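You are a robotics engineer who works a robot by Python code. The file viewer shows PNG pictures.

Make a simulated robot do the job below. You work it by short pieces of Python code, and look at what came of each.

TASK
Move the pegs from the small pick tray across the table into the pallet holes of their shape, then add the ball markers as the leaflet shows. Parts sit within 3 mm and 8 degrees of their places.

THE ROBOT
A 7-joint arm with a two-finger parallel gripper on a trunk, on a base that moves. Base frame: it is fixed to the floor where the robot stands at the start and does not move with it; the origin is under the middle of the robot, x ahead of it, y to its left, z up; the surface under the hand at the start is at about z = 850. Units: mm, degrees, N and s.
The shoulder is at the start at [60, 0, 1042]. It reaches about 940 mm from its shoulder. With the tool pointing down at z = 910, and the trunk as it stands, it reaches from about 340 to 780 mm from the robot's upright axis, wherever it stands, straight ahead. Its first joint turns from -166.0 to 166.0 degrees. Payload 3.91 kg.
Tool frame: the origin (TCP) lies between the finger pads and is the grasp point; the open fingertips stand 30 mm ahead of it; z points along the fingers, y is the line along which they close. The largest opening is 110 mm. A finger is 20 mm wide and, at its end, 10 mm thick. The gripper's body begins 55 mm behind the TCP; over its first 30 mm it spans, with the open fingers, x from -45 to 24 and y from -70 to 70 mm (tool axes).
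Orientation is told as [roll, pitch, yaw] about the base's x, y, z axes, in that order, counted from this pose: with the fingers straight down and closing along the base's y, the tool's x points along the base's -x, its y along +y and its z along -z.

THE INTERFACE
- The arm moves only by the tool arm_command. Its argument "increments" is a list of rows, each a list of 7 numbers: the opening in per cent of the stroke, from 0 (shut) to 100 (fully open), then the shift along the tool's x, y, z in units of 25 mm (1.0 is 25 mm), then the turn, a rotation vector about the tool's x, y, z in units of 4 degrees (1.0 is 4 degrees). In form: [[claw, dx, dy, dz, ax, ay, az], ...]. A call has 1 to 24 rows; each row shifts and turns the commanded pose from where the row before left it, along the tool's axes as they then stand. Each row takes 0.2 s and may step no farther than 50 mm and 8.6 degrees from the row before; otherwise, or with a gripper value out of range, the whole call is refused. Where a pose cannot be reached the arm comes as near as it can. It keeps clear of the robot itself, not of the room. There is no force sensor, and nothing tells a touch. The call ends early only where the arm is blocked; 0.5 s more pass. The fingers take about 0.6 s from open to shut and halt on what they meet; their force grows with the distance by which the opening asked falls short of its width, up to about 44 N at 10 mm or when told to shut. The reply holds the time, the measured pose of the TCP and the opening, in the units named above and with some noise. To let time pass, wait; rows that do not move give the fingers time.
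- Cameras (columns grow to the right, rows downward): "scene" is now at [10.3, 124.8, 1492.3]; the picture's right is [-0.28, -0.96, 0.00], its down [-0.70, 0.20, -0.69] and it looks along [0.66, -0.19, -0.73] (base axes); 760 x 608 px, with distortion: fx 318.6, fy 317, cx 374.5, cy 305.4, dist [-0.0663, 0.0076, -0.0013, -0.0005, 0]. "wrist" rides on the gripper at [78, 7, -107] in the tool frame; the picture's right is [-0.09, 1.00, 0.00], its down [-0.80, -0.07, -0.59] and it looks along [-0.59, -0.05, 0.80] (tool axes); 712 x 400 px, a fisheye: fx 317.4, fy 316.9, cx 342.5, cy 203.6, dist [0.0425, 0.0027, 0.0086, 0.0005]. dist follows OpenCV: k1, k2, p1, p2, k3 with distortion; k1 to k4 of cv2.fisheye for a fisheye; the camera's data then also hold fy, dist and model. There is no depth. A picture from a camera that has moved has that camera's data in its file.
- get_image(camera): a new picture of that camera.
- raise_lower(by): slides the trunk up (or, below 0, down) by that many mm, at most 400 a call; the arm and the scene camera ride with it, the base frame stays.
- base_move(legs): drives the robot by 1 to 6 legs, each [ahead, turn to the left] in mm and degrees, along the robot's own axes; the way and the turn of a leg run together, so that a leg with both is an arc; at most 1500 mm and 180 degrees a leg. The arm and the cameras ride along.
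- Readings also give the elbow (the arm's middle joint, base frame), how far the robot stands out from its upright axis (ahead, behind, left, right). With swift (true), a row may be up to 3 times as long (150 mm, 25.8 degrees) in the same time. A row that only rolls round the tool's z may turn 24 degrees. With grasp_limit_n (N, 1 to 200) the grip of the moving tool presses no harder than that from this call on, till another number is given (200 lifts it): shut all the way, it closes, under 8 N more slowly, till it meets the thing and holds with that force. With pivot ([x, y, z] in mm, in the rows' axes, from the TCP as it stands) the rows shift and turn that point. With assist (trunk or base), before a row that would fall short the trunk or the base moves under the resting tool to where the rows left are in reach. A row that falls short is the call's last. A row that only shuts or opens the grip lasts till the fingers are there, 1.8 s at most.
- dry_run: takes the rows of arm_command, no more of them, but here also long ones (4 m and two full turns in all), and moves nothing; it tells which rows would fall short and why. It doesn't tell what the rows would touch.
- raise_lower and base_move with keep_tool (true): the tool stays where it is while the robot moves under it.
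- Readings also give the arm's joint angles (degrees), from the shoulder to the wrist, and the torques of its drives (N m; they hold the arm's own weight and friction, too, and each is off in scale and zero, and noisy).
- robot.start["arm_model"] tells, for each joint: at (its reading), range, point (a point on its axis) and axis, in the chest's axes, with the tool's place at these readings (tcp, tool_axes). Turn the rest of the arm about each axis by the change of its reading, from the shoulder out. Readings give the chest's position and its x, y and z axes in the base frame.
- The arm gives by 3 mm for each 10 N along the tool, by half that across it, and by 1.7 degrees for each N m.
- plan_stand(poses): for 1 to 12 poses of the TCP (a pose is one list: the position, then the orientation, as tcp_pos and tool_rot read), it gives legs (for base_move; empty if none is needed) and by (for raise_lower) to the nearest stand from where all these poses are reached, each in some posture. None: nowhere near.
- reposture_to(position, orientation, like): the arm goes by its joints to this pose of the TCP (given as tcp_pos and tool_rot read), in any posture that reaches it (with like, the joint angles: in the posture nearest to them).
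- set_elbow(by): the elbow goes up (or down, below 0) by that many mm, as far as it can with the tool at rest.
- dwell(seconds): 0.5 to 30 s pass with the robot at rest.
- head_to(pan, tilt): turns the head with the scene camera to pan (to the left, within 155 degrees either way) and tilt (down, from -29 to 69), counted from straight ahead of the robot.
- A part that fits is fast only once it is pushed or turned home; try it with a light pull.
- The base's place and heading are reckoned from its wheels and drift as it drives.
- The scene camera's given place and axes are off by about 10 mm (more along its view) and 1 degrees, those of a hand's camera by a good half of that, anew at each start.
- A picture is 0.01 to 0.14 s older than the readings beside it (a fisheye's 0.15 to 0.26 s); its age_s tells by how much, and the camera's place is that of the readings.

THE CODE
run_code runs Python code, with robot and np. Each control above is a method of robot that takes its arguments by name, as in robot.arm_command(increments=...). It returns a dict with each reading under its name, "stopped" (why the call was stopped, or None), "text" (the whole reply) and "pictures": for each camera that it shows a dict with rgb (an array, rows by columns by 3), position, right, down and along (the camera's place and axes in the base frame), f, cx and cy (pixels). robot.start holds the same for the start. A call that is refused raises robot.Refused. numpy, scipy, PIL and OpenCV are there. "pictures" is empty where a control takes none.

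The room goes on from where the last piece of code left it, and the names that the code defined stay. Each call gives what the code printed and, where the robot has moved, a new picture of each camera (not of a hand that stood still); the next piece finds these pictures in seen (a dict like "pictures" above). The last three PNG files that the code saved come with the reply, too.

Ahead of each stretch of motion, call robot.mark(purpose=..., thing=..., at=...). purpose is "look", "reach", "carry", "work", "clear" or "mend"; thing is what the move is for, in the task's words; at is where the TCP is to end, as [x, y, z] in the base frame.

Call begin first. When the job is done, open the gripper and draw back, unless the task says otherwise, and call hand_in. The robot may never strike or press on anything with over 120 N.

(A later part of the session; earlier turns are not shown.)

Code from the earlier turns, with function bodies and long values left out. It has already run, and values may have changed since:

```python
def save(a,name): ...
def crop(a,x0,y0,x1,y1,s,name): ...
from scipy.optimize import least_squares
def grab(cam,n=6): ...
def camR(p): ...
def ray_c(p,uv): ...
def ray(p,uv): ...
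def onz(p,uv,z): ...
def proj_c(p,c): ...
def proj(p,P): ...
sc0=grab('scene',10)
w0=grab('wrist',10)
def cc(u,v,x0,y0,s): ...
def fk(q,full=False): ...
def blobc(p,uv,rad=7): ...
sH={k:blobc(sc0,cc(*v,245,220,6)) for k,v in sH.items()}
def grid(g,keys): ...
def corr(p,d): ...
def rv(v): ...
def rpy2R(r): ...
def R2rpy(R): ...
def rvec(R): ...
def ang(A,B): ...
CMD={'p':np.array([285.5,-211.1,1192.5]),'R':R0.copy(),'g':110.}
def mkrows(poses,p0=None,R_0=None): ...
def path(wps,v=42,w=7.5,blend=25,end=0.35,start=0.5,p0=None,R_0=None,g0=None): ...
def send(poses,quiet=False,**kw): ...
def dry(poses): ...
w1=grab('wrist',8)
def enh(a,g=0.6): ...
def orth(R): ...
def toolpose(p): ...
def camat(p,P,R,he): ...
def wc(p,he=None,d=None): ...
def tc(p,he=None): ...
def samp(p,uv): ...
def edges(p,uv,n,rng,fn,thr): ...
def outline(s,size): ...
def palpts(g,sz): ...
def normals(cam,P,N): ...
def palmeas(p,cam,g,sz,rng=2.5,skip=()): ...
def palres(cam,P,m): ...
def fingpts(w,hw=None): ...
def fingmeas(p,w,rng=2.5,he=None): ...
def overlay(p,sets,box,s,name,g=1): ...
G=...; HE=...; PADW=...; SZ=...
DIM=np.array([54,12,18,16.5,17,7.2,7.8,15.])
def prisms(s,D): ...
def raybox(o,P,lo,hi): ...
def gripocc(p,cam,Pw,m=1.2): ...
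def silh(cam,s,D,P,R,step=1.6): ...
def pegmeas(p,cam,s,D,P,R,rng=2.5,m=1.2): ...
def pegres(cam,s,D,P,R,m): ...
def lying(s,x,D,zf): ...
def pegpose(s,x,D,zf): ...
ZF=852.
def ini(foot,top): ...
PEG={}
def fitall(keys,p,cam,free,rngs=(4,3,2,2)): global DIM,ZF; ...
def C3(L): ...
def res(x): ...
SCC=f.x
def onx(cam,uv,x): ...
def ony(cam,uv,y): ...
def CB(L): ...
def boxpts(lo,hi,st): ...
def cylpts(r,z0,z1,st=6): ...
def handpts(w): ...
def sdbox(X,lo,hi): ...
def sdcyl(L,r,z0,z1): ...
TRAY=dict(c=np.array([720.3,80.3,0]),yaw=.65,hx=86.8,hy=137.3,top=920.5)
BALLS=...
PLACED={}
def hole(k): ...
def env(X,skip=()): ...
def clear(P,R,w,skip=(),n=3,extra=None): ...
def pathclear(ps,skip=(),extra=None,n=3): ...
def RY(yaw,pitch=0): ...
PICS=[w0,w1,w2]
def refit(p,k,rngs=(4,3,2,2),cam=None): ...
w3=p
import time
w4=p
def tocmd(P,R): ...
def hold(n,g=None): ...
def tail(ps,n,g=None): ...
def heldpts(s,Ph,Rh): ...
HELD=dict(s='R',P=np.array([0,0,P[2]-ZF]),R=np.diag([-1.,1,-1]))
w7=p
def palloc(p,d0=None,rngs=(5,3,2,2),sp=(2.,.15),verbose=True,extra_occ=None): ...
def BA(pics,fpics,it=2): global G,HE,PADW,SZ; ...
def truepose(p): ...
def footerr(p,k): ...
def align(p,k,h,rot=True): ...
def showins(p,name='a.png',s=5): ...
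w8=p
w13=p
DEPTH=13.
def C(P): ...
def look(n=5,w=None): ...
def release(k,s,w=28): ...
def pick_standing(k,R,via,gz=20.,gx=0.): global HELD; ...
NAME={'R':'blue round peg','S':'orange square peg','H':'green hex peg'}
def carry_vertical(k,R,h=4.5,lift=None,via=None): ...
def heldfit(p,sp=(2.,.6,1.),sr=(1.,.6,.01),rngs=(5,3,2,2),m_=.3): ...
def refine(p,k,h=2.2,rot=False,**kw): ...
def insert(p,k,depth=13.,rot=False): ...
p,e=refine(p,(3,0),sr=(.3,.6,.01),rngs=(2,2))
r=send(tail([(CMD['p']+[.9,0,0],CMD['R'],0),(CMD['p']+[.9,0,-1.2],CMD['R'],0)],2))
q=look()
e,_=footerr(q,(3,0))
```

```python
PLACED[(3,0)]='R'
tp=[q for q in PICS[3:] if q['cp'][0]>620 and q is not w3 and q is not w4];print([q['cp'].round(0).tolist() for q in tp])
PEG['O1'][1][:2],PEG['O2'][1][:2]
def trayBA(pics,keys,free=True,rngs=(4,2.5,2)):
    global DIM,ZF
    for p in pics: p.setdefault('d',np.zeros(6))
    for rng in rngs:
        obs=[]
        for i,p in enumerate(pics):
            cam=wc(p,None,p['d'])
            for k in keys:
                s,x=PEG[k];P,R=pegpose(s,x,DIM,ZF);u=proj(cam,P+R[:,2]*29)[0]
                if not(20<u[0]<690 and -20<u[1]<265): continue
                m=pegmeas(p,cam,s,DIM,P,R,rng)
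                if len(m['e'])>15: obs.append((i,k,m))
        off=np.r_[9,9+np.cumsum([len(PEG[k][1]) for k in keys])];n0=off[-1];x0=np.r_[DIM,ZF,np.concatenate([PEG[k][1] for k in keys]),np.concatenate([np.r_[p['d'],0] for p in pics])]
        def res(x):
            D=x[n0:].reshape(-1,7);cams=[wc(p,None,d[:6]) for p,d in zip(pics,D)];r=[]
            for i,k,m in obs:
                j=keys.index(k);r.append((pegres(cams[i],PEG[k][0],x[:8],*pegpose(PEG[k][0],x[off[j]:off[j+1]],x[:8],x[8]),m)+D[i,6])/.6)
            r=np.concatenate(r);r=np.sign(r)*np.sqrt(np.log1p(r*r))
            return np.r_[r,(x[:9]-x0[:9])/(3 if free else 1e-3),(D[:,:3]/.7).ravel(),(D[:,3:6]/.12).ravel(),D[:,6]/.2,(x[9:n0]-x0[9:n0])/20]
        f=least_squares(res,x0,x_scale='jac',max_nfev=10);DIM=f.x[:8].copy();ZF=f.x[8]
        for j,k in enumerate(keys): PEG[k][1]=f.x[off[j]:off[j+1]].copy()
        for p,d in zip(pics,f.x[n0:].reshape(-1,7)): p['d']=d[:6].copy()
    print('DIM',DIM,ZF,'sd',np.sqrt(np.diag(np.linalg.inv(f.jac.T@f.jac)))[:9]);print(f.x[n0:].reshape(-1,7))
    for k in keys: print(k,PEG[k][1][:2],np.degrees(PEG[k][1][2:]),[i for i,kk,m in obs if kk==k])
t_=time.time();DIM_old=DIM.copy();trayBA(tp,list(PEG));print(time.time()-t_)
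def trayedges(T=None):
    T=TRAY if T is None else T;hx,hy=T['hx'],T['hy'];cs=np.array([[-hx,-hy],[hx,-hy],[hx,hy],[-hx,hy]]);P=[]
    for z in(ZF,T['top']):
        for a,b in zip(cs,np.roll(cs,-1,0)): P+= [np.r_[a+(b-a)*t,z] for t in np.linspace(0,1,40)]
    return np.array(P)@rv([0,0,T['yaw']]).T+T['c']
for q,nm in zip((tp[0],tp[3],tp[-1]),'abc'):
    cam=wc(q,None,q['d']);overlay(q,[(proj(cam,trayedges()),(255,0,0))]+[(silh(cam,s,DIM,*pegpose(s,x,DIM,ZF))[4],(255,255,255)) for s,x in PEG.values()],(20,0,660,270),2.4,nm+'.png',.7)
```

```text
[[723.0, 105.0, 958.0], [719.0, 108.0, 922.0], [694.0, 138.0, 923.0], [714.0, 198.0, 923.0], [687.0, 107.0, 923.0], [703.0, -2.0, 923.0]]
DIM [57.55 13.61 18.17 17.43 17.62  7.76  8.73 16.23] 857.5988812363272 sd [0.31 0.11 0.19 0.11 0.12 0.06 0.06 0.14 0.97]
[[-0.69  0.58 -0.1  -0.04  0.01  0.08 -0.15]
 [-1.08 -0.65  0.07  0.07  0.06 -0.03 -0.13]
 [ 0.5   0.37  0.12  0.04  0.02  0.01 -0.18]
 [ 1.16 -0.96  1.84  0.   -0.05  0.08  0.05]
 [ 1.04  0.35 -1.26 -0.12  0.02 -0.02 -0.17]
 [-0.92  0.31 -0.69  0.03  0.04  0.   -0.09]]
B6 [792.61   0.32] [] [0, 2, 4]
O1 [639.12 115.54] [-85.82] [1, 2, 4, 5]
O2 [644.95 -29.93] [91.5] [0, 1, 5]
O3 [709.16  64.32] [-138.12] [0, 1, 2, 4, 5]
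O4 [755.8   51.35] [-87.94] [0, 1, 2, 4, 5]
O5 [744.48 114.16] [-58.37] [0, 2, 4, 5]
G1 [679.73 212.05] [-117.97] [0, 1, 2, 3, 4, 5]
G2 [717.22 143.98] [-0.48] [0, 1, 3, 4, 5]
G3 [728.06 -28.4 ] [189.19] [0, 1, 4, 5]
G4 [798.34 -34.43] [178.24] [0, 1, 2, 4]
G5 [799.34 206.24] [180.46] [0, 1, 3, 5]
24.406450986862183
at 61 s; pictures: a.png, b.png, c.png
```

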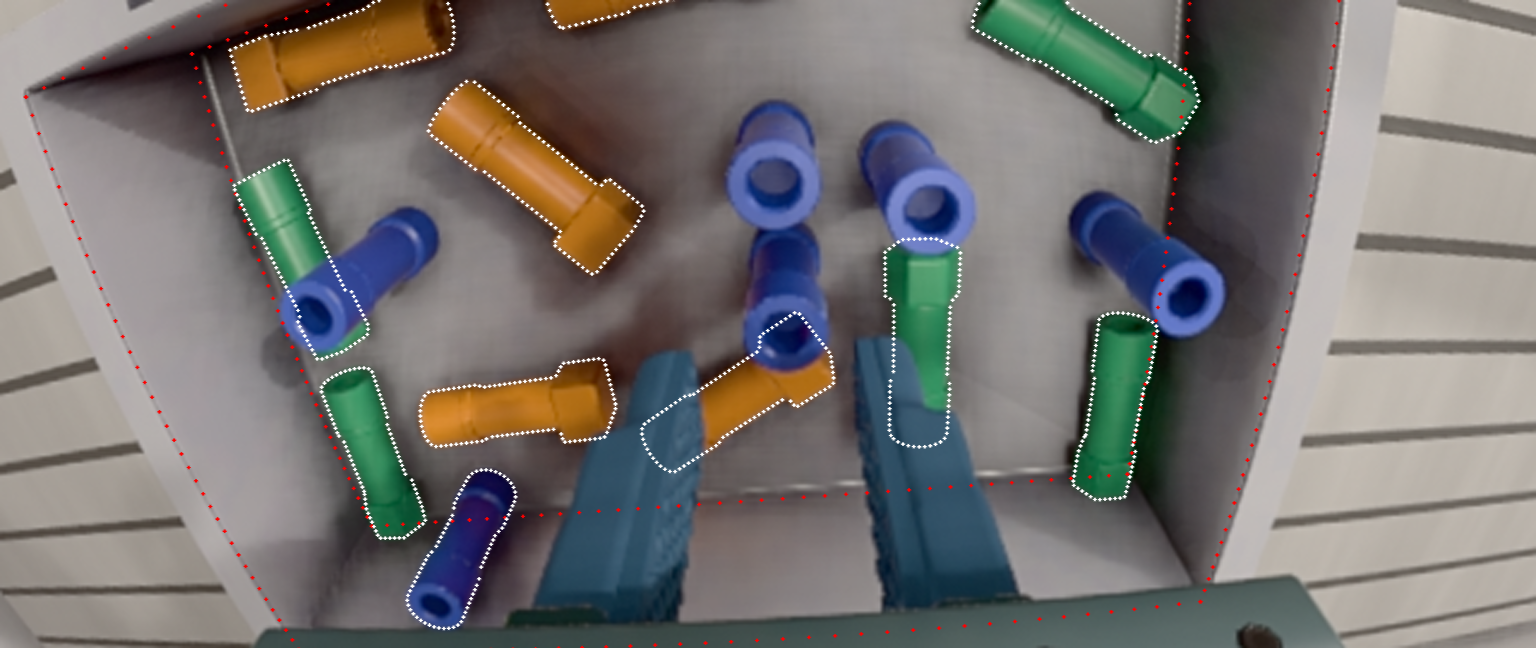

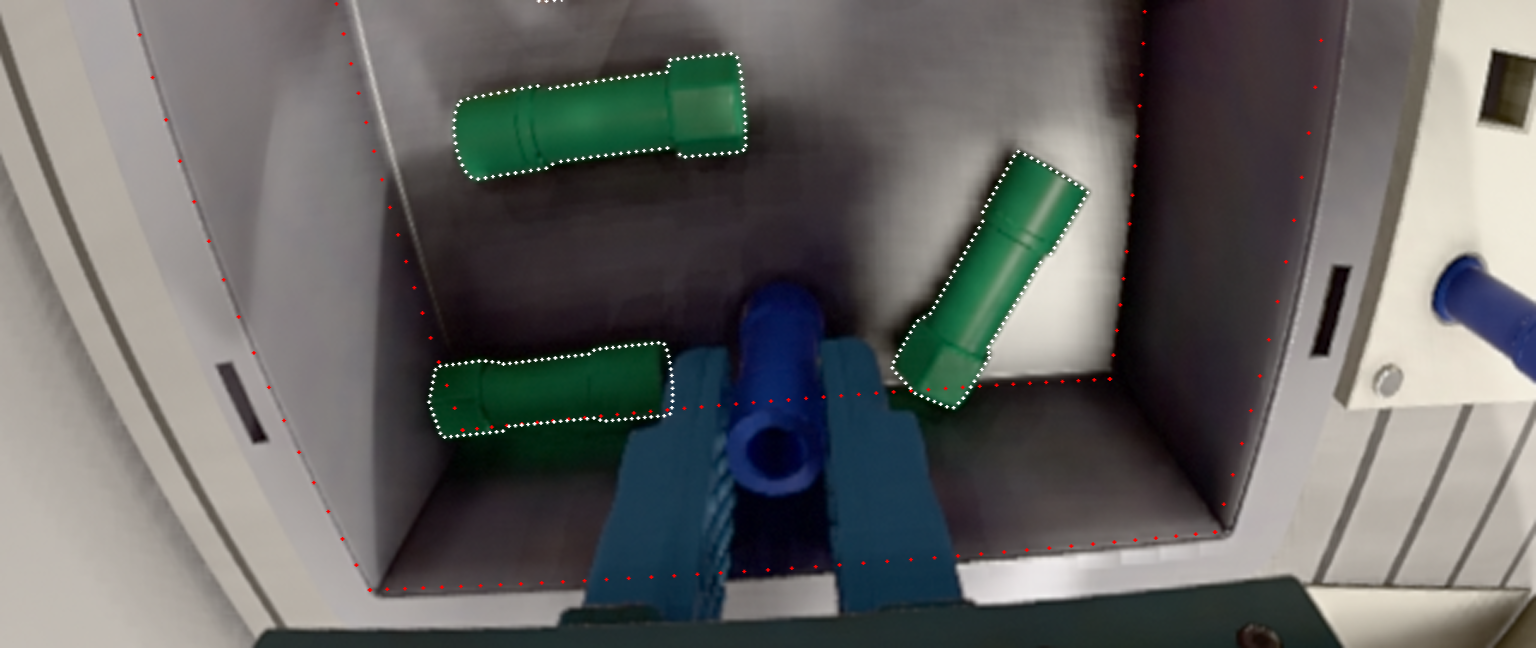

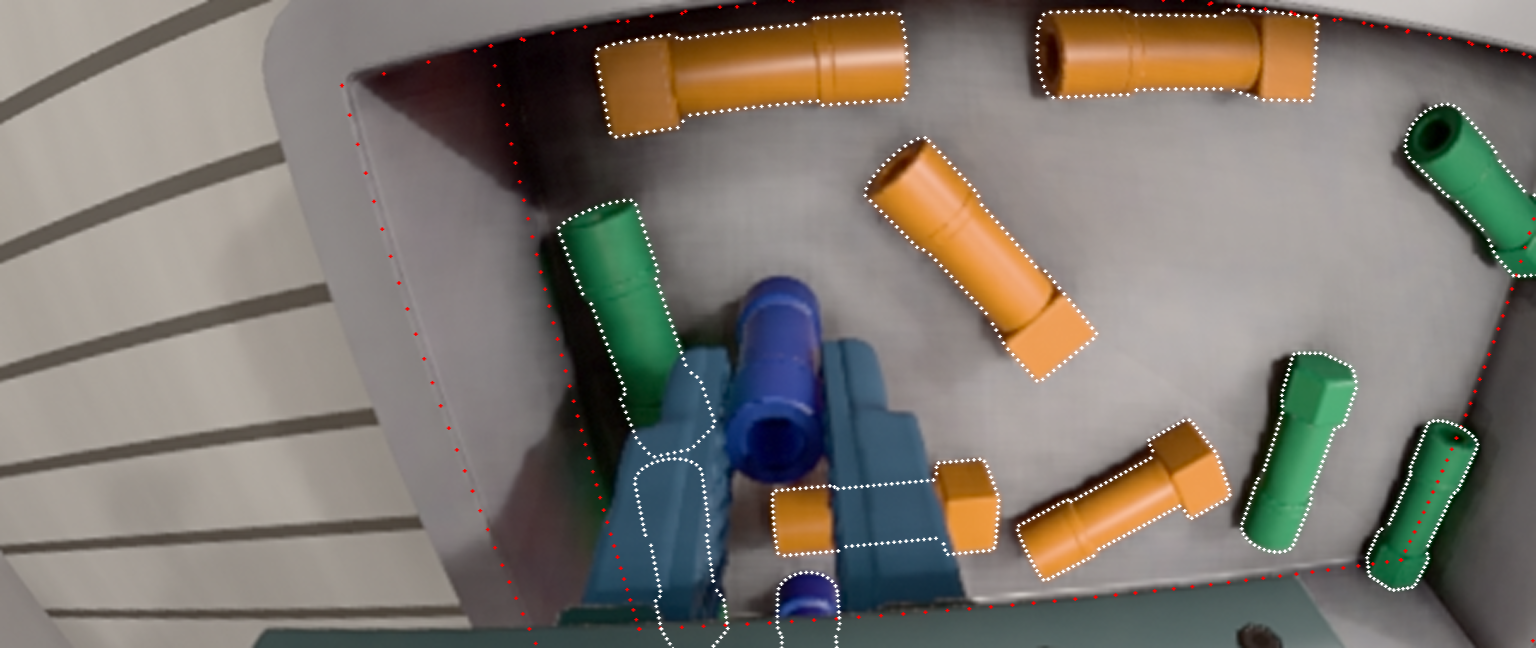

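```python
from scipy.sparse import lil_matrix
def wallocc(cam,X):
    Rz=rv([0,0,TRAY['yaw']]);L=(X-TRAY['c'])@Rz;o=(cam['position']-TRAY['c'])@Rz;t=(TRAY['top']-L[:,2])/(o[2]-L[:,2]);Q=L+(o-L)*t[:,None]
    return (abs(Q[:,0])>TRAY['hx']-3)|(abs(Q[:,1])>TRAY['hy']-3)
def sub(m,k): return {a:(b[k] if a!='all' else b) for a,b in m.items()}
def mpts(s,P,R,m):
    V=np.vstack(prisms(s,DIM));return (V[m['a']]*(1-m['t'])+V[m['b']]*m['t'])@R.T+P
SEAT={}
def seatpose(k,x,g,dep): return grid(g,[k])[0]+[x[0],x[1],-dep],rv([x[2],x[3],0])
def jointBA(pics,keys,rngs=(3,2),nfev=8):
    global G,SZ,HE,PADW,DIM,ZF,DEPTH
    for p in pics: p.setdefault('d',np.zeros(6))
    seats=[k for k in PLACED if PLACED[k]=='R']
    for k in seats: SEAT.setdefault(k,np.zeros(4))
    for rng in rngs:
        B=[]
        for i,p in enumerate(pics):
            cam=wc(p,None,p['d']);m=palmeas(p,cam,G,SZ,min(rng,2.5),skip=p.get('skip',[]));m=sub(m,~gripocc(p,cam,palpts(G,SZ)[0][m['i']],1.5))
            if len(m['i'])>12: B.append((i,'pal',None,m))
            for k in keys:
                s,x=PEG[k];P,R=pegpose(s,x,DIM,ZF);u=proj(cam,P+R[:,2]*29)[0]
                if p is w1 or p is w0 or not(15<u[0]<700 and -20<u[1]<275): continue
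                m=pegmeas(p,cam,s,DIM,P,R,rng);m=sub(m,~wallocc(cam,mpts(s,P,R,m)))
                if len(m['e'])>15: B.append((i,'peg',k,m))
            for k in p.get('skip',[]):
                if k not in seats: continue
                P,R=seatpose(k,SEAT[k],G,DEPTH);u=proj(cam,P+R[:,2]*35)[0]
                if not(15<u[0]<700 and -20<u[1]<275): continue
                m=pegmeas(p,cam,'R',DIM,P,R,rng+1);m=sub(m,mpts('R',P,R,m)[:,2]>G[2]+3)
                if len(m['e'])>15: B.append((i,'seat',k,m))
        for p in(w0,w1): B.append((None,'fing',None,fingmeas(p,110,2)))
        off={};n=26
        for k in keys: off[k]=np.arange(n,n+len(PEG[k][1]));n+=len(PEG[k][1])
        for k in seats: off[k]=np.arange(n,n+4);n+=4
        x0=np.r_[G,SZ,HE,PADW,DIM,ZF,DEPTH,np.concatenate([PEG[k][1] for k in keys]+[SEAT[k] for k in seats]),np.concatenate([np.r_[p['d'],0,0] for p in pics])]
        def blk(x,b):
            i,t,k,m=b;he=x[9:15]
            if t=='fing': r=palres(tc(w0,he),fingpts(110,x[15])[0],m)/.6
            else:
                d=x[n+8*i:n+8*i+8];cam=wc(pics[i],he,d[:6])
                if t=='pal': r=(palres(cam,palpts(x[:6],x[6:9])[0],m)+d[6])/.5
                elif t=='peg': r=(pegres(cam,PEG[k][0],x[16:24],*pegpose(PEG[k][0],x[off[k]],x[16:24],x[24]),m)+d[7])/.6
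                else: r=(pegres(cam,'R',x[16:24],*seatpose(k,x[off[k]],x[:6],x[25]),m)+d[7])/.6
            return r
        def cols(b):
            i,t,k,m=b;c=list(range(9,15))
            if t=='fing': return c+[15]
            c+=list(range(n+8*i,n+8*i+8))
            if t=='pal': return c+list(range(9))
            return c+list(range(16,24))+list(off[k])+([24] if t=='peg' else [0,1,2,3,4,5,25])
        mu=x0.copy();sg=np.full(len(x0),50.);mu[9:15]=0;sg[9:12]=4;sg[12:15]=.5;sg[16:26]=4
        for k in seats: mu[off[k]]=0;sg[off[k]]=[.3,.3,1.,1.]
        for i,p in enumerate(pics): s_=p.get('sig',(.7,.12));mu[n+8*i:n+8*i+8]=0;sg[n+8*i:n+8*i+8]=[s_[0]]*3+[s_[1]]*3+[.25,.25]
        x=x0.copy()
        for it in range(3):
            Hh=np.diag(1/sg**2);g=(x-mu)/sg**2
            for b in B:
                r=blk(x,b);c=cols(b);J=np.zeros((len(r),len(c)))
                for j,cj in enumerate(c): y=x.copy();y[cj]+=1e-4;J[:,j]=(blk(y,b)-r)/1e-4
                w=1/(1+r*r);Hh[np.ix_(c,c)]+=J.T@(J*w[:,None]);g[c]+=J.T@(w*r)
            x-=np.linalg.solve(Hh,g)
        G=x[:6].copy();SZ=x[6:9].copy();HE=x[9:15].copy();PADW=x[15];DIM=x[16:24].copy();ZF=x[24];DEPTH=x[25]
        for k in keys: PEG[k][1]=x[off[k]].copy()
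        for k in seats: SEAT[k]=x[off[k]].copy()
        for i,p in enumerate(pics): p['d']=x[n+8*i:n+8*i+6].copy()
    sd=np.sqrt(np.diag(np.linalg.inv(Hh)))
    print('G',G,np.degrees(G[3]),'SZ',SZ,'HE',HE,PADW,'\nDIM',DIM,'ZF',ZF,'DEPTH',DEPTH,'\nsd',sd[:26])
    for i,p in enumerate(pics): print(p['cp'].round(0) if 'cp' in p else '',x[n+8*i:n+8*i+8],[(b[2] or 'pal',float(round(np.median(abs(blk(x,b)))*.55,2))) for b in B if b[0]==i])
    for k in keys: print(k,PEG[k][1][:2],np.degrees(PEG[k][1][2:]))
    print(SEAT)
TRAY['c'][:2]+=[-1,.6];TRAY['hx']=85.3;TRAY['hy']=135;TRAY['top']=923;DEPTH=11.
pal=[q for q in PICS if 'pm' in q];use=[w0,w1,w7,w8,w13]+pal[11:];print(len(pal))
t_=time.time();jointBA(use+tp,list(PEG));print(time.time()-t_)
```

```text
21
G [461.72 103.01 868.48   0.02  45.97  54.01] 0.8898916531482421 SZ [19.57 18.25 18.61] HE [-5.87 -1.21  4.26  0.25  0.21 -0.56] 9.391921551437422 
DIM [57.57 13.54 17.97 17.32 17.52  7.67  8.66 16.22] ZF 857.1085280562156 DEPTH 10.355702987641978 
sd [0.18 0.19 0.29 0.   0.05 0.06 0.08 0.07 0.07 0.11 0.13 0.15 0.03 0.04 0.05 0.08 0.13 0.08 0.14 0.07 0.08 0.04 0.04 0.11 0.37 0.28]
 [ 0.95  0.45 -0.13 -0.13 -0.07 -0.05 -0.23  0.  ] [('pal', 0.11)]
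 [-1.47 -2.59  1.42  0.01  0.16  0.05 -0.08  0.  ] [('pal', 0.19)]
[534.  22. 942.] [-0.53  0.27  0.47 -0.02 -0.    0.03 -0.2   0.  ] [('pal', 0.13)]
[531.  24. 938.] [-0.32 -0.29  0.29 -0.07 -0.04  0.03 -0.22  0.  ] [('pal', 0.12)]
[531.  24. 928.] [-0.23  0.52 -0.25 -0.1  -0.04 -0.02 -0.21  0.  ] [('pal', 0.11)]
[530. 186. 940.] [-0.6  -0.44  0.62  0.05  0.09  0.08 -0.07 -0.17] [('pal', 0.18), ('B6', 0.14), ('O3', 0.26), ('O4', 0.17), ('O5', 0.21)]
[530. 187. 921.] [-0.2   0.48  0.32  0.07  0.13  0.02 -0.19 -0.16] [('pal', 0.12), ('O4', 0.15)]
[484. 131. 940.] [ 0.52 -0.77  1.39  0.14 -0.03  0.11 -0.19 -0.2 ] [('pal', 0.15), ('O4', 0.19), ('O5', 0.09), ('G2', 0.38), ((0, 3), 0.12)]
[482. 131. 921.] [ 0.33 -0.79  0.13  0.    0.19 -0.03 -0.22  0.01] [('pal', 0.13), ('O5', 0.12), ((0, 3), 0.11)]
[437.  76. 941.] [-0.85  0.22 -0.31  0.03  0.07  0.08 -0.14  0.  ] [('pal', 0.22)]
[438.  76. 922.] [-0.83  1.03 -0.52 -0.    0.01 -0.02 -0.17  0.  ] [('pal', 0.17)]
[391. 184. 940.] [ 0.32  0.05 -0.43 -0.01  0.1   0.   -0.17 -0.31] [('pal', 0.18), ((2, 2), 0.07)]
[391. 181. 939.] [ 0.39  0.47 -0.42  0.02  0.07  0.03 -0.15 -0.28] [('pal', 0.17), ((2, 2), 0.1)]
[391. 182. 923.] [-0.15 -0.01  0.26 -0.01  0.06  0.03 -0.18 -0.27] [('pal', 0.16), ((2, 2), 0.1)]
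[392. 182. 922.] [ 0.15  0.85  0.01 -0.04  0.02 -0.02 -0.15 -0.28] [('pal', 0.17), ((2, 2), 0.13)]
[723. 105. 958.] [-0.4   0.32 -0.22 -0.09 -0.04  0.09  0.   -0.02] [('B6', 0.12), ('O2', 0.25), ('O3', 0.23), ('O4', 0.11), ('O5', 0.1), ('G1', 0.21), ('G2', 0.17), ('G3', 0.11), ('G4', 0.18), ('G5', 0.19)]
[719. 108. 922.] [-0.82 -0.9  -0.14  0.01 -0.   -0.03  0.    0.02] [('B6', 0.18), ('O1', 0.27), ('O2', 0.36), ('O3', 0.14), ('O4', 0.16), ('G1', 0.17), ('G2', 0.19), ('G3', 0.1), ('G4', 0.16), ('G5', 0.29)]
[694. 138. 923.] [ 0.6   0.01 -0.07  0.06 -0.02  0.01  0.   -0.03] [('B6', 0.14), ('O1', 0.22), ('O3', 0.23), ('O4', 0.08), ('O5', 0.16), ('G1', 0.13), ('G4', 0.36)]
[714. 198. 923.] [ 0.92 -1.07  1.31  0.05 -0.24 -0.01 -0.31  0.07] [('pal', 0.12), ('G1', 0.28), ('G2', 0.18), ('G5', 0.49), ((0, 0), 0.26)]
[687. 107. 923.] [ 1.16 -0.11 -1.41 -0.09 -0.04 -0.    0.   -0.05] [('B6', 0.14), ('O1', 0.14), ('O3', 0.34), ('O4', 0.07), ('O5', 0.17), ('G1', 0.16), ('G2', 0.18), ('G3', 0.11), ('G4', 0.28), ((0, 0), 0.06)]
[703.  -2. 923.] [-0.37 -0.24 -0.93 -0.02 -0.02  0.01  0.    0.01] [('O1', 0.17), ('O2', 0.21), ('O3', 0.16), ('O4', 0.19), ('O5', 0.11), ('G1', 0.33), ('G2', 0.18), ('G3', 0.14), ('G5', 0.3)]
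B6 [793.33   0.03] []
O1 [639.27 114.9 ] [-85.44]
O2 [645.5  -30.77] [91.58]
O3 [709.56  63.79] [-137.94]
O4 [756.31  50.92] [-87.69]
O5 [744.83 113.83] [-58.15]
G1 [679.66 211.79] [-117.82]
G2 [717.39 143.7 ] [-0.29]
G3 [728.77 -29.01] [189.43]
G4 [799.14 -34.77] [178.5]
G5 [799.44 206.28] [180.53]
{(0, 3): array([-0.07, -0.  , -0.27, -0.29]), (0, 0): array([-0.01,  0.04,  0.11,  0.36]), (1, 1): array([0., 0., 0., 0.]), (2, 2): array([ 0.09, -0.01,  0.19,  0.2 ]), (3, 0): array([0., 0., 0., 0.])}
6.970446348190308
at 61 s; pictures: none, as the robot has not moved
```

```python
def traymodel(x):
    cx,cy,yaw,hx,hy,top,hx2,hy2=x;P=[];Tn=[]
    for z,a_,b_ in((ZF,hx2,hy2),(top,hx,hy)):
        cs=np.array([[-a_,-b_],[a_,-b_],[a_,b_],[-a_,b_]])
        for a,b in zip(cs,np.roll(cs,-1,0)):
            for t in np.linspace(.05,.95,30): P.append(np.r_[a+(b-a)*t,z]);Tn.append(np.r_[(b-a)/np.linalg.norm(b-a),0])
    Rz=rv([0,0,yaw]);return np.array(P)@Rz.T+[cx,cy,0],np.array(Tn)@Rz.T
# clicked rim / floor points in three overlay pictures (scale 2.4, origin 20,0)
def CO(L): return np.array([cc(u,v,20,0,2.4) for u,v in L])
clk=[(tp[0],'top','R',CO([(33,100),(100,290),(190,480),(285,620)])),(tp[0],'top','L',CO([(1343,20),(1318,190),(1268,410),(1215,570)])),(tp[0],'top','N',CO([(33,93),(200,42),(320,10)])),
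(tp[3],'top','F',CO([(140,10),(222,260),(378,592)])),(tp[3],'top','L',CO([(382,596),(580,587),(1000,560),(1226,535)])),(tp[3],'top','N',CO([(1228,532),(1300,290),(1347,50)])),
(tp[5],'top','R',CO([(355,85),(405,290),(480,500),(530,610)])),(tp[5],'top','N',CO([(357,78),(520,38),(700,8)])),
(tp[0],'fl','R',CO([(205,57),(233,165)])),(tp[0],'fl','F',CO([(720,493),(830,486),(1030,471)])),(tp[0],'fl','L',CO([(1183,10),(1170,200)])),
(tp[3],'fl','F',CO([(353,5),(398,185),(440,320)])),(tp[3],'fl','N',CO([(1143,20),(1114,365)])),(tp[3],'fl','L',CO([(1110,373),(990,383)])),(tp[5],'fl','F',CO([(980,600),(1290,569)]))]
def res(x):
    cx,cy,yaw,hx,hy,top,hx2,hy2=x;r=[]
    for q,lv,side,uv in clk:
        L=(onz(wc(q,None,q['d']),uv,top if lv=='top' else ZF)-[cx,cy,0])@rv([0,0,yaw]);a,b=(hx,hy) if lv=='top' else (hx2,hy2)
        r.append({'R':L[:,1]+b,'L':L[:,1]-b,'N':L[:,0]+a,'F':L[:,0]-a}[side])
    return np.concatenate(r)
f=least_squares(res,[716,82,.6,85,135,923,85,135],loss='soft_l1');print(f.x,f.fun.round(1))
TRAY.update(c=np.array([f.x[0],f.x[1],0]),yaw=f.x[2],hx=min(f.x[3],f.x[6]),hy=min(f.x[4],f.x[7]),top=f.x[5]);print(TRAY)
for k,(s,x) in PEG.items():
    P,R=pegpose(s,x,DIM,ZF);L=(np.array([P,P+R[:,2]*DIM[0]])-TRAY['c'])@rv([0,0,TRAY['yaw']]);print(k,'axis-to-wall foot',(np.array([TRAY['hx'],TRAY['hy']])-abs(L[0,:2])).round(1),'top',(np.array([TRAY['hx'],TRAY['hy']])-abs(L[1,:2])).round(1))
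# balls: circle fits in several pictures
def ballfit(pics,X0,r0=12.):
    x=np.r_[X0,r0]
    def ring(cam,x):
        z=x[:3]-cam['position'];D=np.linalg.norm(z);z=z/D;a=np.cross(z,[.3,.5,.81]);a/=np.linalg.norm(a);b=np.cross(z,a);t=np.arange(40)*np.pi/20
        return proj(cam,x[:3]+(np.outer(np.cos(t),a)+np.outer(np.sin(t),b))*x[3]/np.sqrt(1-(x[3]/D)**2))
    for rng in(6,3,2):
        ob=[]
        for q in pics:
            cam=wc(q,None,q.get('d'));uv=ring(cam,x);n=uv-uv.mean(0);n/=np.linalg.norm(n,axis=1)[:,None];fn=lambda c:c[...,2]-(c[...,0]+c[...,1])/2
            e,ok=edges(q,uv,n,rng,fn,10);ok&=(fn(samp(q,e-2*n))<-50)&(fn(samp(q,e+2.5*n))>-35)
            if ok.sum()>12: ob.append((cam,e[ok],n[ok],ok))
        f=least_squares(lambda x:np.concatenate([((ring(c,x)[ok]-e)*n).sum(1)/.4 for c,e,n,ok in ob]+[(x-np.r_[X0,r0])/5]),x,loss='cauchy');x=f.x
    return x,len(ob),np.median(abs(f.fun))*.4
for i in BALLS:
    x,n,r=ballfit(use,BALLS[i]+[-2,0,3]);print(x,n,round(r,2));BALLS[i]=x[:3]
```

```text
[715.54  82.59   1.03  85.19 135.52 922.89  85.13 135.17] [ 2.3 -0.4 -2.1  2.2  0.4  0.4  0.4 -0.5  0.3  5.4  7.6 -0.5 -0.1 -0.3 -0.3 -0.4  0.2 -0.5 -0.1 -1.3 -2.4  0.6 -0.9 -0.9  0.2 -0.6 -0.5 -0.4  1.1 -0.8 -0.2
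  0.2  0.  -0.4  0.4 -0.3  0.1 -0.2  0.7  0.2 -0.4  0.5  0.3  1.4]
{'c': array([715.54,  82.59,   0.  ]), 'yaw': np.float64(1.034266833167231), 'hx': np.float64(85.13197770552465), 'hy': np.float64(135.17348201716817), 'top': np.float64(922.8894931731057)}
B6 axis-to-wall foot [ 8.8 51.2] top [ 8.8 51.2]
O1 axis-to-wall foot [  9.5 101.5] top [ 13.  111.4]
O2 axis-to-wall foot [13.1 23.1] top [12.5 80.7]
O3 axis-to-wall foot [ 78.8 116.5] top [35.4 78.7]
O4 axis-to-wall foot [ 44.9 102.8] top [43.7 45.2]
O5 axis-to-wall foot [ 55.3 104.5] top [ 25.8 116.4]
G1 axis-to-wall foot [51.6  5.3] top [23.8 55.8]
G2 axis-to-wall foot [82.2 74.1] top [24.6 75.4]
G3 axis-to-wall foot [73.9 23.4] top [39.4 15. ]
G4 axis-to-wall foot [ 3.7 16.3] top [61.2 18.9]
G5 axis-to-wall foot [-1. 13.] top [56.6 12.5]
[390.11 -98.27 888.26  12.44] 8 0.24
[439.98 -97.12 888.6   12.39] 11 0.23
[489.83 -96.41 888.49  12.43] 11 0.22
[539.78 -95.67 888.46  12.35] 11 0.27
at 61 s; pictures: none, as the robot has not moved
```

```python
del PLACED[(3,0)];release((3,0),'R')
OFF0=np.array([0,-.3,-.6])
Rp=RY(0,-10)
print(clear(np.r_[PEG['B6'][1],ZF+DIM[0]-9.7]-Rp@[-5.5,0,20],Rp,28,['B6']))
def pick_standing(k,R,via,gz=20.,gx=0.):
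    global HELD
    top=np.r_[PEG[k][1],ZF+DIM[0]-9.7];T=top-R@[gx,0,gz]
    robot.mark(purpose='reach',thing='blue round peg',at=T.tolist())
    ps=path(via+[(C(T+[-3,0,42]),R,29),(C(T),R,28,18)],blend=18);cl=pathclear(ps,n=5);print(len(ps),cl)
    assert cl[0][0]>1
    r=dry(ps[:24]);assert 'every row' in r['text']
    send(tail(tail(ps,1),1,0),grasp_limit_n=30);p=look()
    P=CMD['p']+OFF0;Ph=R.T@(np.r_[PEG[k][1],ZF]-P);Rh=R.T.copy()
    gp=Ph+Rh@[0,0,DIM[0]-9];Ph[1]-=gp[1]
    Rh=Rh@rv([0,0,np.degrees(np.arctan2(-R[1,0],-R[0,0]))])
    HELD=dict(s='R',P=Ph,R=Rh);del PEG[k];print(HELD['P']);return p
p=pick_standing('B6',Rp,[(CMD['p']+[0,0,50],CMD['R'],29,24)],gx=-5.5)
```

```text
[(2.2, 'wall', 'tip'), (19.3, 'G4', 'tip'), (25.8, 'O4', 'tip')]
17 [(2.2, 'wall', 'tip', 16), (3.9, '(3, 0)', 'tip', 0), (4.9, 'B6', 'tip', 16), (19.9, 'G4', 'tip', 16), (24.7, '(1, 1)', 'tip', 5)]
every row is in reach
t 65.7 cmd [784.44   0.33 924.32] [  0. -10.   0.] meas [784.9, 1.7, 924.5] [0.1, -9.8, 0.0] w 16.8 q [-2.1, 59.5, -5.1, 49.2, 5.2, 61.7, -2.3] chest [0.3, 0.2, 1040.6]
off [-0.63 -0.58  0.63] [0.17 0.12 0.04]
[ 2.81  0.   67.14]
at 66 s; pictures: scene, wrist
```

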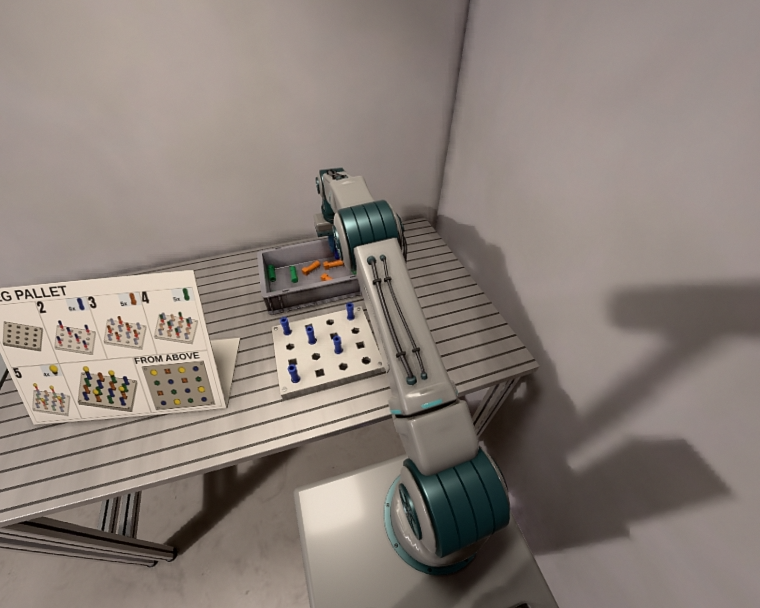

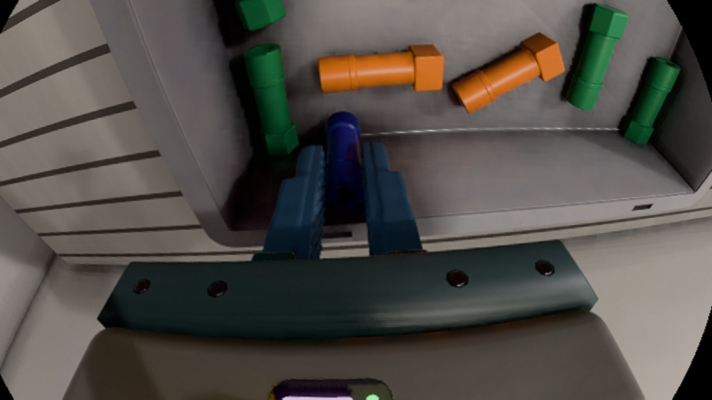

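```python
def carry_vertical(k,R,h=4.5,via=None,dx=(0,0)):
    c=CMD['p'];Rc=CMD['R'];T=C(hole(k)+[0,0,h]-R@HELD['P']);zt=TRAY['top']+12+HELD['P'][2]
    robot.mark(purpose='carry',thing=NAME[HELD['s']]+' to its hole',at=(T-[0,0,h+10]).tolist())
    up=np.r_[c[:2]+dx,zt+6];dn=np.r_[T[:2],zt-4]
    ps=path([(up,Rc,0,32)]+(via or [])+[(dn,R,0),(T,R,0,26)],blend=22,end=.3)
    hp=cylpts(9.3,0,DIM[0],8)@HELD['R'].T+HELD['P'];cl=pathclear([(a,b,17) for a,b,c in ps[1:]],extra=hp,n=5);print(len(ps),cl);assert cl[0][0]>1.5
    r=dry(ps[:24]);assert 'every row' in r['text']
    send(tail(ps,2));p=look();palloc(p);heldfit(p,sr=(.5,.6,.01));footerr(p,k);showins(p);return p
OFF0=np.array([.6,-.3,.3]);HELD['P'][2]+=.7
p=carry_vertical((3,3),rv([0,0,70])@Rp,dx=(-14,0))
sc1=grab('scene',8);u=proj(corr(sc1,SCC),CMD['p']+[0,0,70])[0].astype(int);crop(enh(sc1['f32'],.7),u[0]-70,u[1]-70,u[0]+70,u[1]+70,7,'b.png')
```

```text
16 [(4.2, 'pallet', 'held', 14), (7.1, 'wall', 'held', 0), (19.1, '(0, 3)', 'held', 8), (22.7, 'floor', 'held', 14), (33.1, 'O4', 'held', 0)]
every row is in reach
t 69.4 cmd [390.34  12.76 939.98] [  0. -10.  70.] meas [391.0, 13.7, 939.1] [-0.1, -10.0, 70.0] w 16.8 q [14.3, 8.5, 11.3, 137.9, 15.3, 31.6, -86.0] chest [0.3, 0.2, 1041.8]
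off [0.84 0.11 0.27] [ 0.12 -0.15 -0.09]
palloc [ 0.55 -1.44 -0.36 -0.    0.05  0.12] bias -0.2 n 60 res 0.12 sd [0.19 0.21 0.38 0.11 0.11 0.07]
held dx [-0.62 -0.23 -0.47 -0.3   1.05  0.   -0.02] foot [ 4.37 -0.49 68.03] n 54 of 77 res 0.26
foot - hole [ 0.84 -2.47  3.67] tilt [-0.97 -0.02] yaw 69.13
at 69 s; pictures: scene, wrist, a.png, b.png
```

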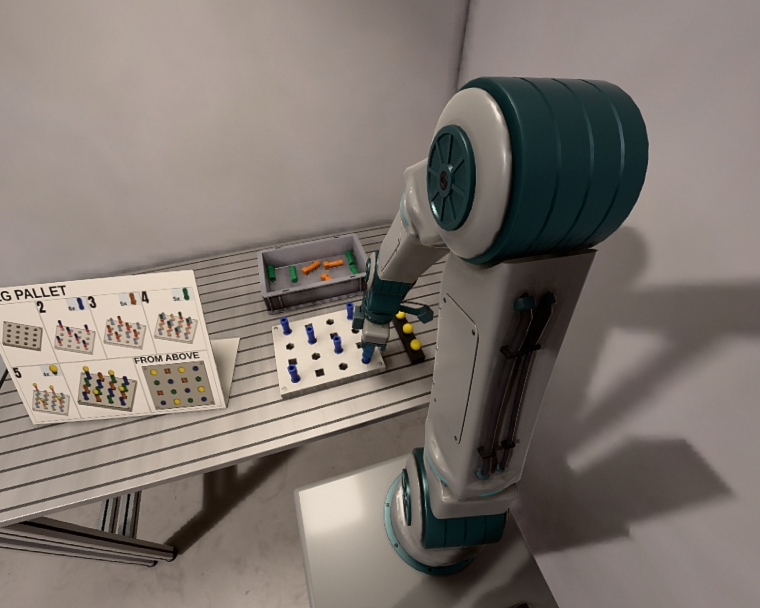

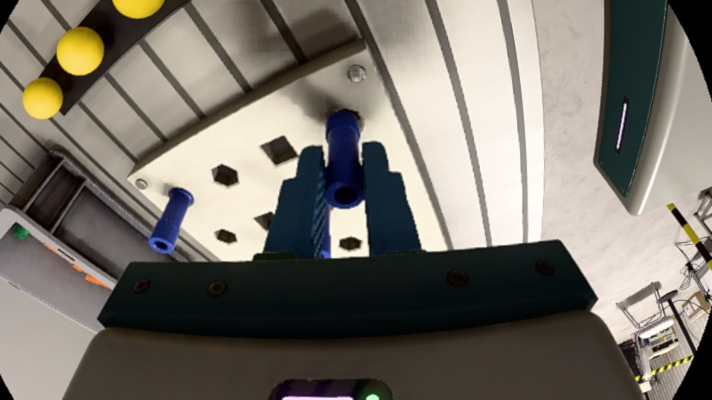

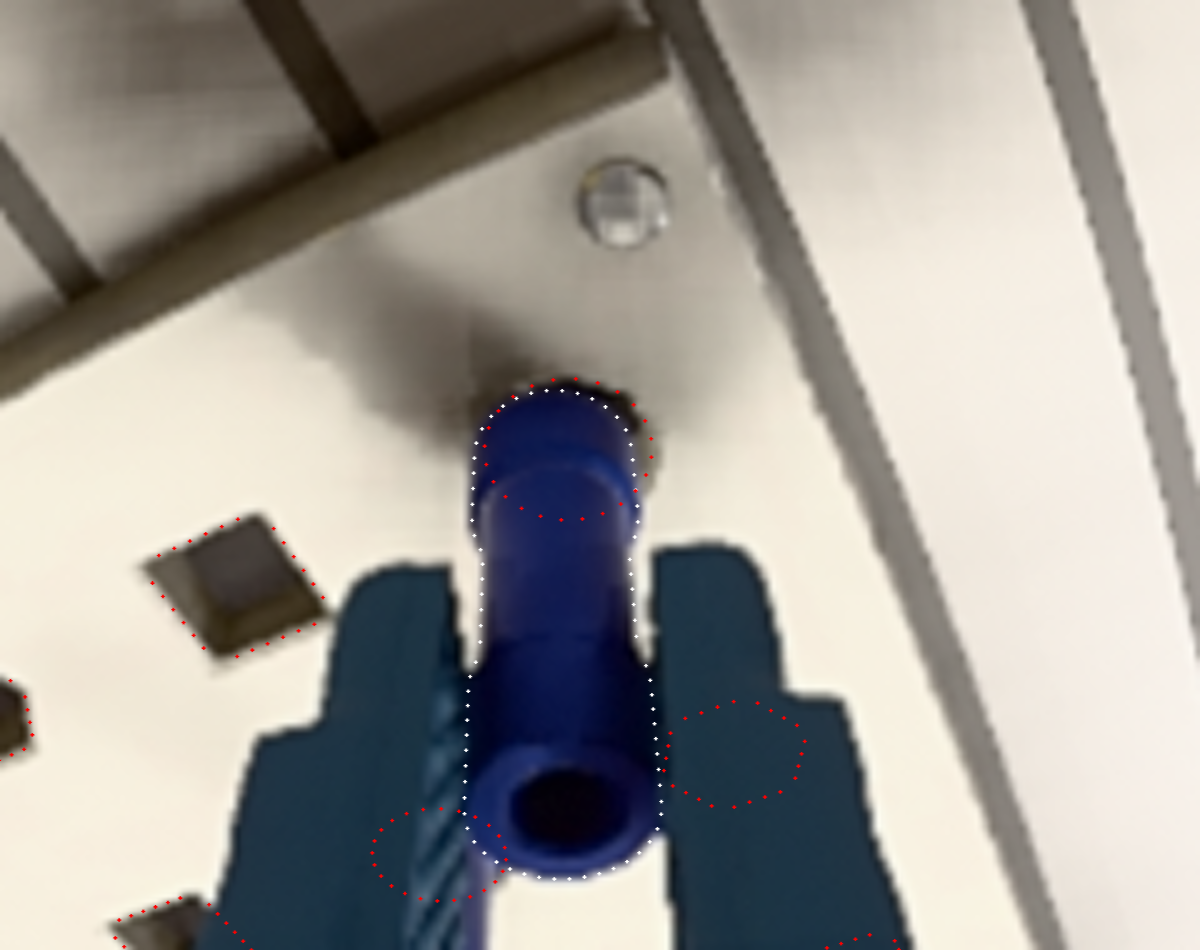

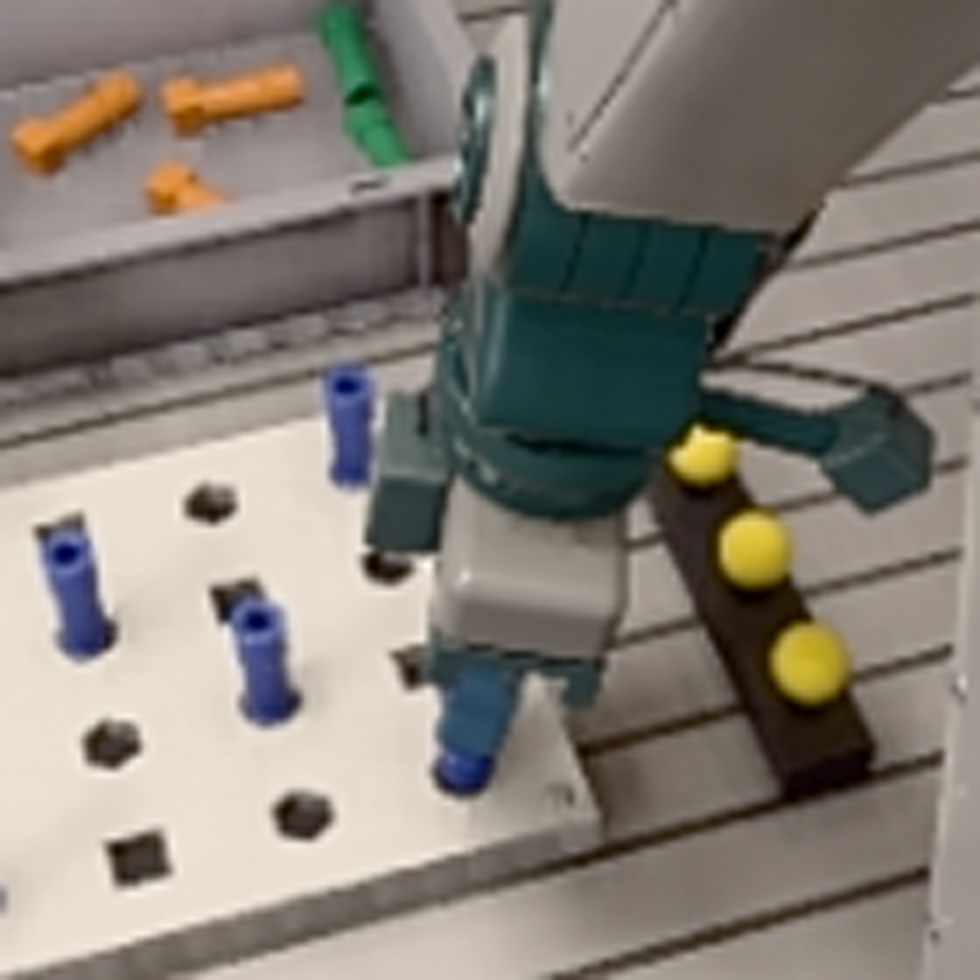

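```python
def res(x):
    s=corr(sc0,x);return np.r_[((proj(s,grid(G,sH))-np.array(list(sH.values())))/.15).ravel(),((proj(s,[BALLS[i] for i in range(4)])-np.array([cc(a,b,245,220,6) for a,b in[(1025,748),(977,652),(932,563),(891,482)]]))/.25).ravel(),x[:3]/8,x[3:]/.8]
f=least_squares(res,SCC);SCC=f.x;print(SCC,np.std(f.fun))
P,R=truepose(p);s1=corr(sc1,SCC)
def boxedges(lo,hi,n=14):
    c=np.array([[x,y,z] for x in(lo[0],hi[0]) for y in(lo[1],hi[1]) for z in(lo[2],hi[2])],float)
    return np.vstack([np.linspace(a,b,n) for i,a in enumerate(c) for b in c[i+1:] if (a!=b).sum()==1])
def handover(sc,P,R,name,boxes,s=8):
    cam=corr(sc,SCC);u=proj(cam,P+R@[10,0,-70])[0].astype(int)
    overlay(sc,[(proj(cam,boxedges(lo,hi)@R.T+P),col) for lo,hi,col in boxes],(u[0]-70,u[1]-60,u[0]+70,u[1]+60),s,name,.7)
BX=[([-24,-54,-75],[24,54,-55],(255,0,0)),([-24,-54,-100],[24,54,-75],(255,255,0)),([-45,-18,-100],[-24,18,-72],(0,255,0))]
handover(sc1,P,R,'b.png',BX);handover(sc0,*toolpose(w0),'c.png',BX)
def insert(p,k,depth=10.8,rot=False):
    e,_=footerr(p,k);h=min(2.5,e[2]);P1,R1=align(p,k,h,rot);tot=h+depth
    zs=[0,3.2,(3.2+tot)/2+.8,tot]
    r=send(tail([(P1-[0,0,z],R1,0) for z in zs],1));q=look();palloc(q,p['d'],sp=(2,.15));e,_=footerr(q,k);showins(q);print(r['joint torques']);return q,e
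p,e=refine(p,(3,3),sr=(.5,.6,.01),rngs=(2,2));assert np.hypot(*e[:2])<1.3
q,e=insert(p,(3,3))
```

```text
[ 5.55  3.16 -3.07 -0.83  0.66  0.35] 0.47820449482947464
foot - hole [ 0.84 -2.47  3.67] tilt [-0.97 -0.02] yaw 69.13
t 70.1 cmd [389.5   15.23 938.5 ] [  0. -10.  70.] meas [389.1, 15.5, 938.4] [-0.1, -10.0, 70.0] w 16.8 q [14.1, 8.5, 11.4, 138.1, 15.3, 31.3, -85.8] chest [0.3, 0.2, 1041.8]
off [-0.02  0.38  0.64] [ 0.1  -0.16 -0.01]
palloc [ 1.18 -2.54 -0.83  0.03  0.    0.08] bias -0.25 n 55 res 0.13 sd [0.22 0.27 0.48 0.12 0.12 0.08]
held dx [-0.84 -0.11 -0.39 -0.43  0.88 -0.   -0.  ] foot [ 4.44 -0.47 67.94] n 52 of 77 res 0.3
foot - hole [-0.2  -0.88  2.17] tilt [-0.83 -0.26] yaw 69.18
foot - hole [-0.2  -0.88  2.17] tilt [-0.83 -0.26] yaw 69.18
foot - hole [-0.2  -0.88  2.17] tilt [-0.83 -0.26] yaw 69.18
t 71.2 cmd [389.7   16.1  925.54] [  0. -10.  70.] meas [389.3, 15.8, 926.5] [-0.2, -10.0, 70.0] w 16.8 q [14.1, 10.5, 11.6, 138.7, 15.7, 28.7, -86.3] chest [0.2, 0.2, 1041.8]
off [0.48 0.35 0.35] [ 0.13 -0.18  0.01]
palloc [ 0.78 -2.75  2.78  0.02 -0.   -0.02] bias -0.24 n 43 res 0.12 sd [0.24 0.3  0.54 0.13 0.14 0.08]
foot - hole [ 0.14 -0.23 -7.47] tilt [-0.82 -0.28] yaw 69.09
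[0.24, -9.41, 0.13, -5.69, 0.1, -0.08, -0.07]
at 71 s; pictures: scene, wrist, b.png, c.png, a.png
```

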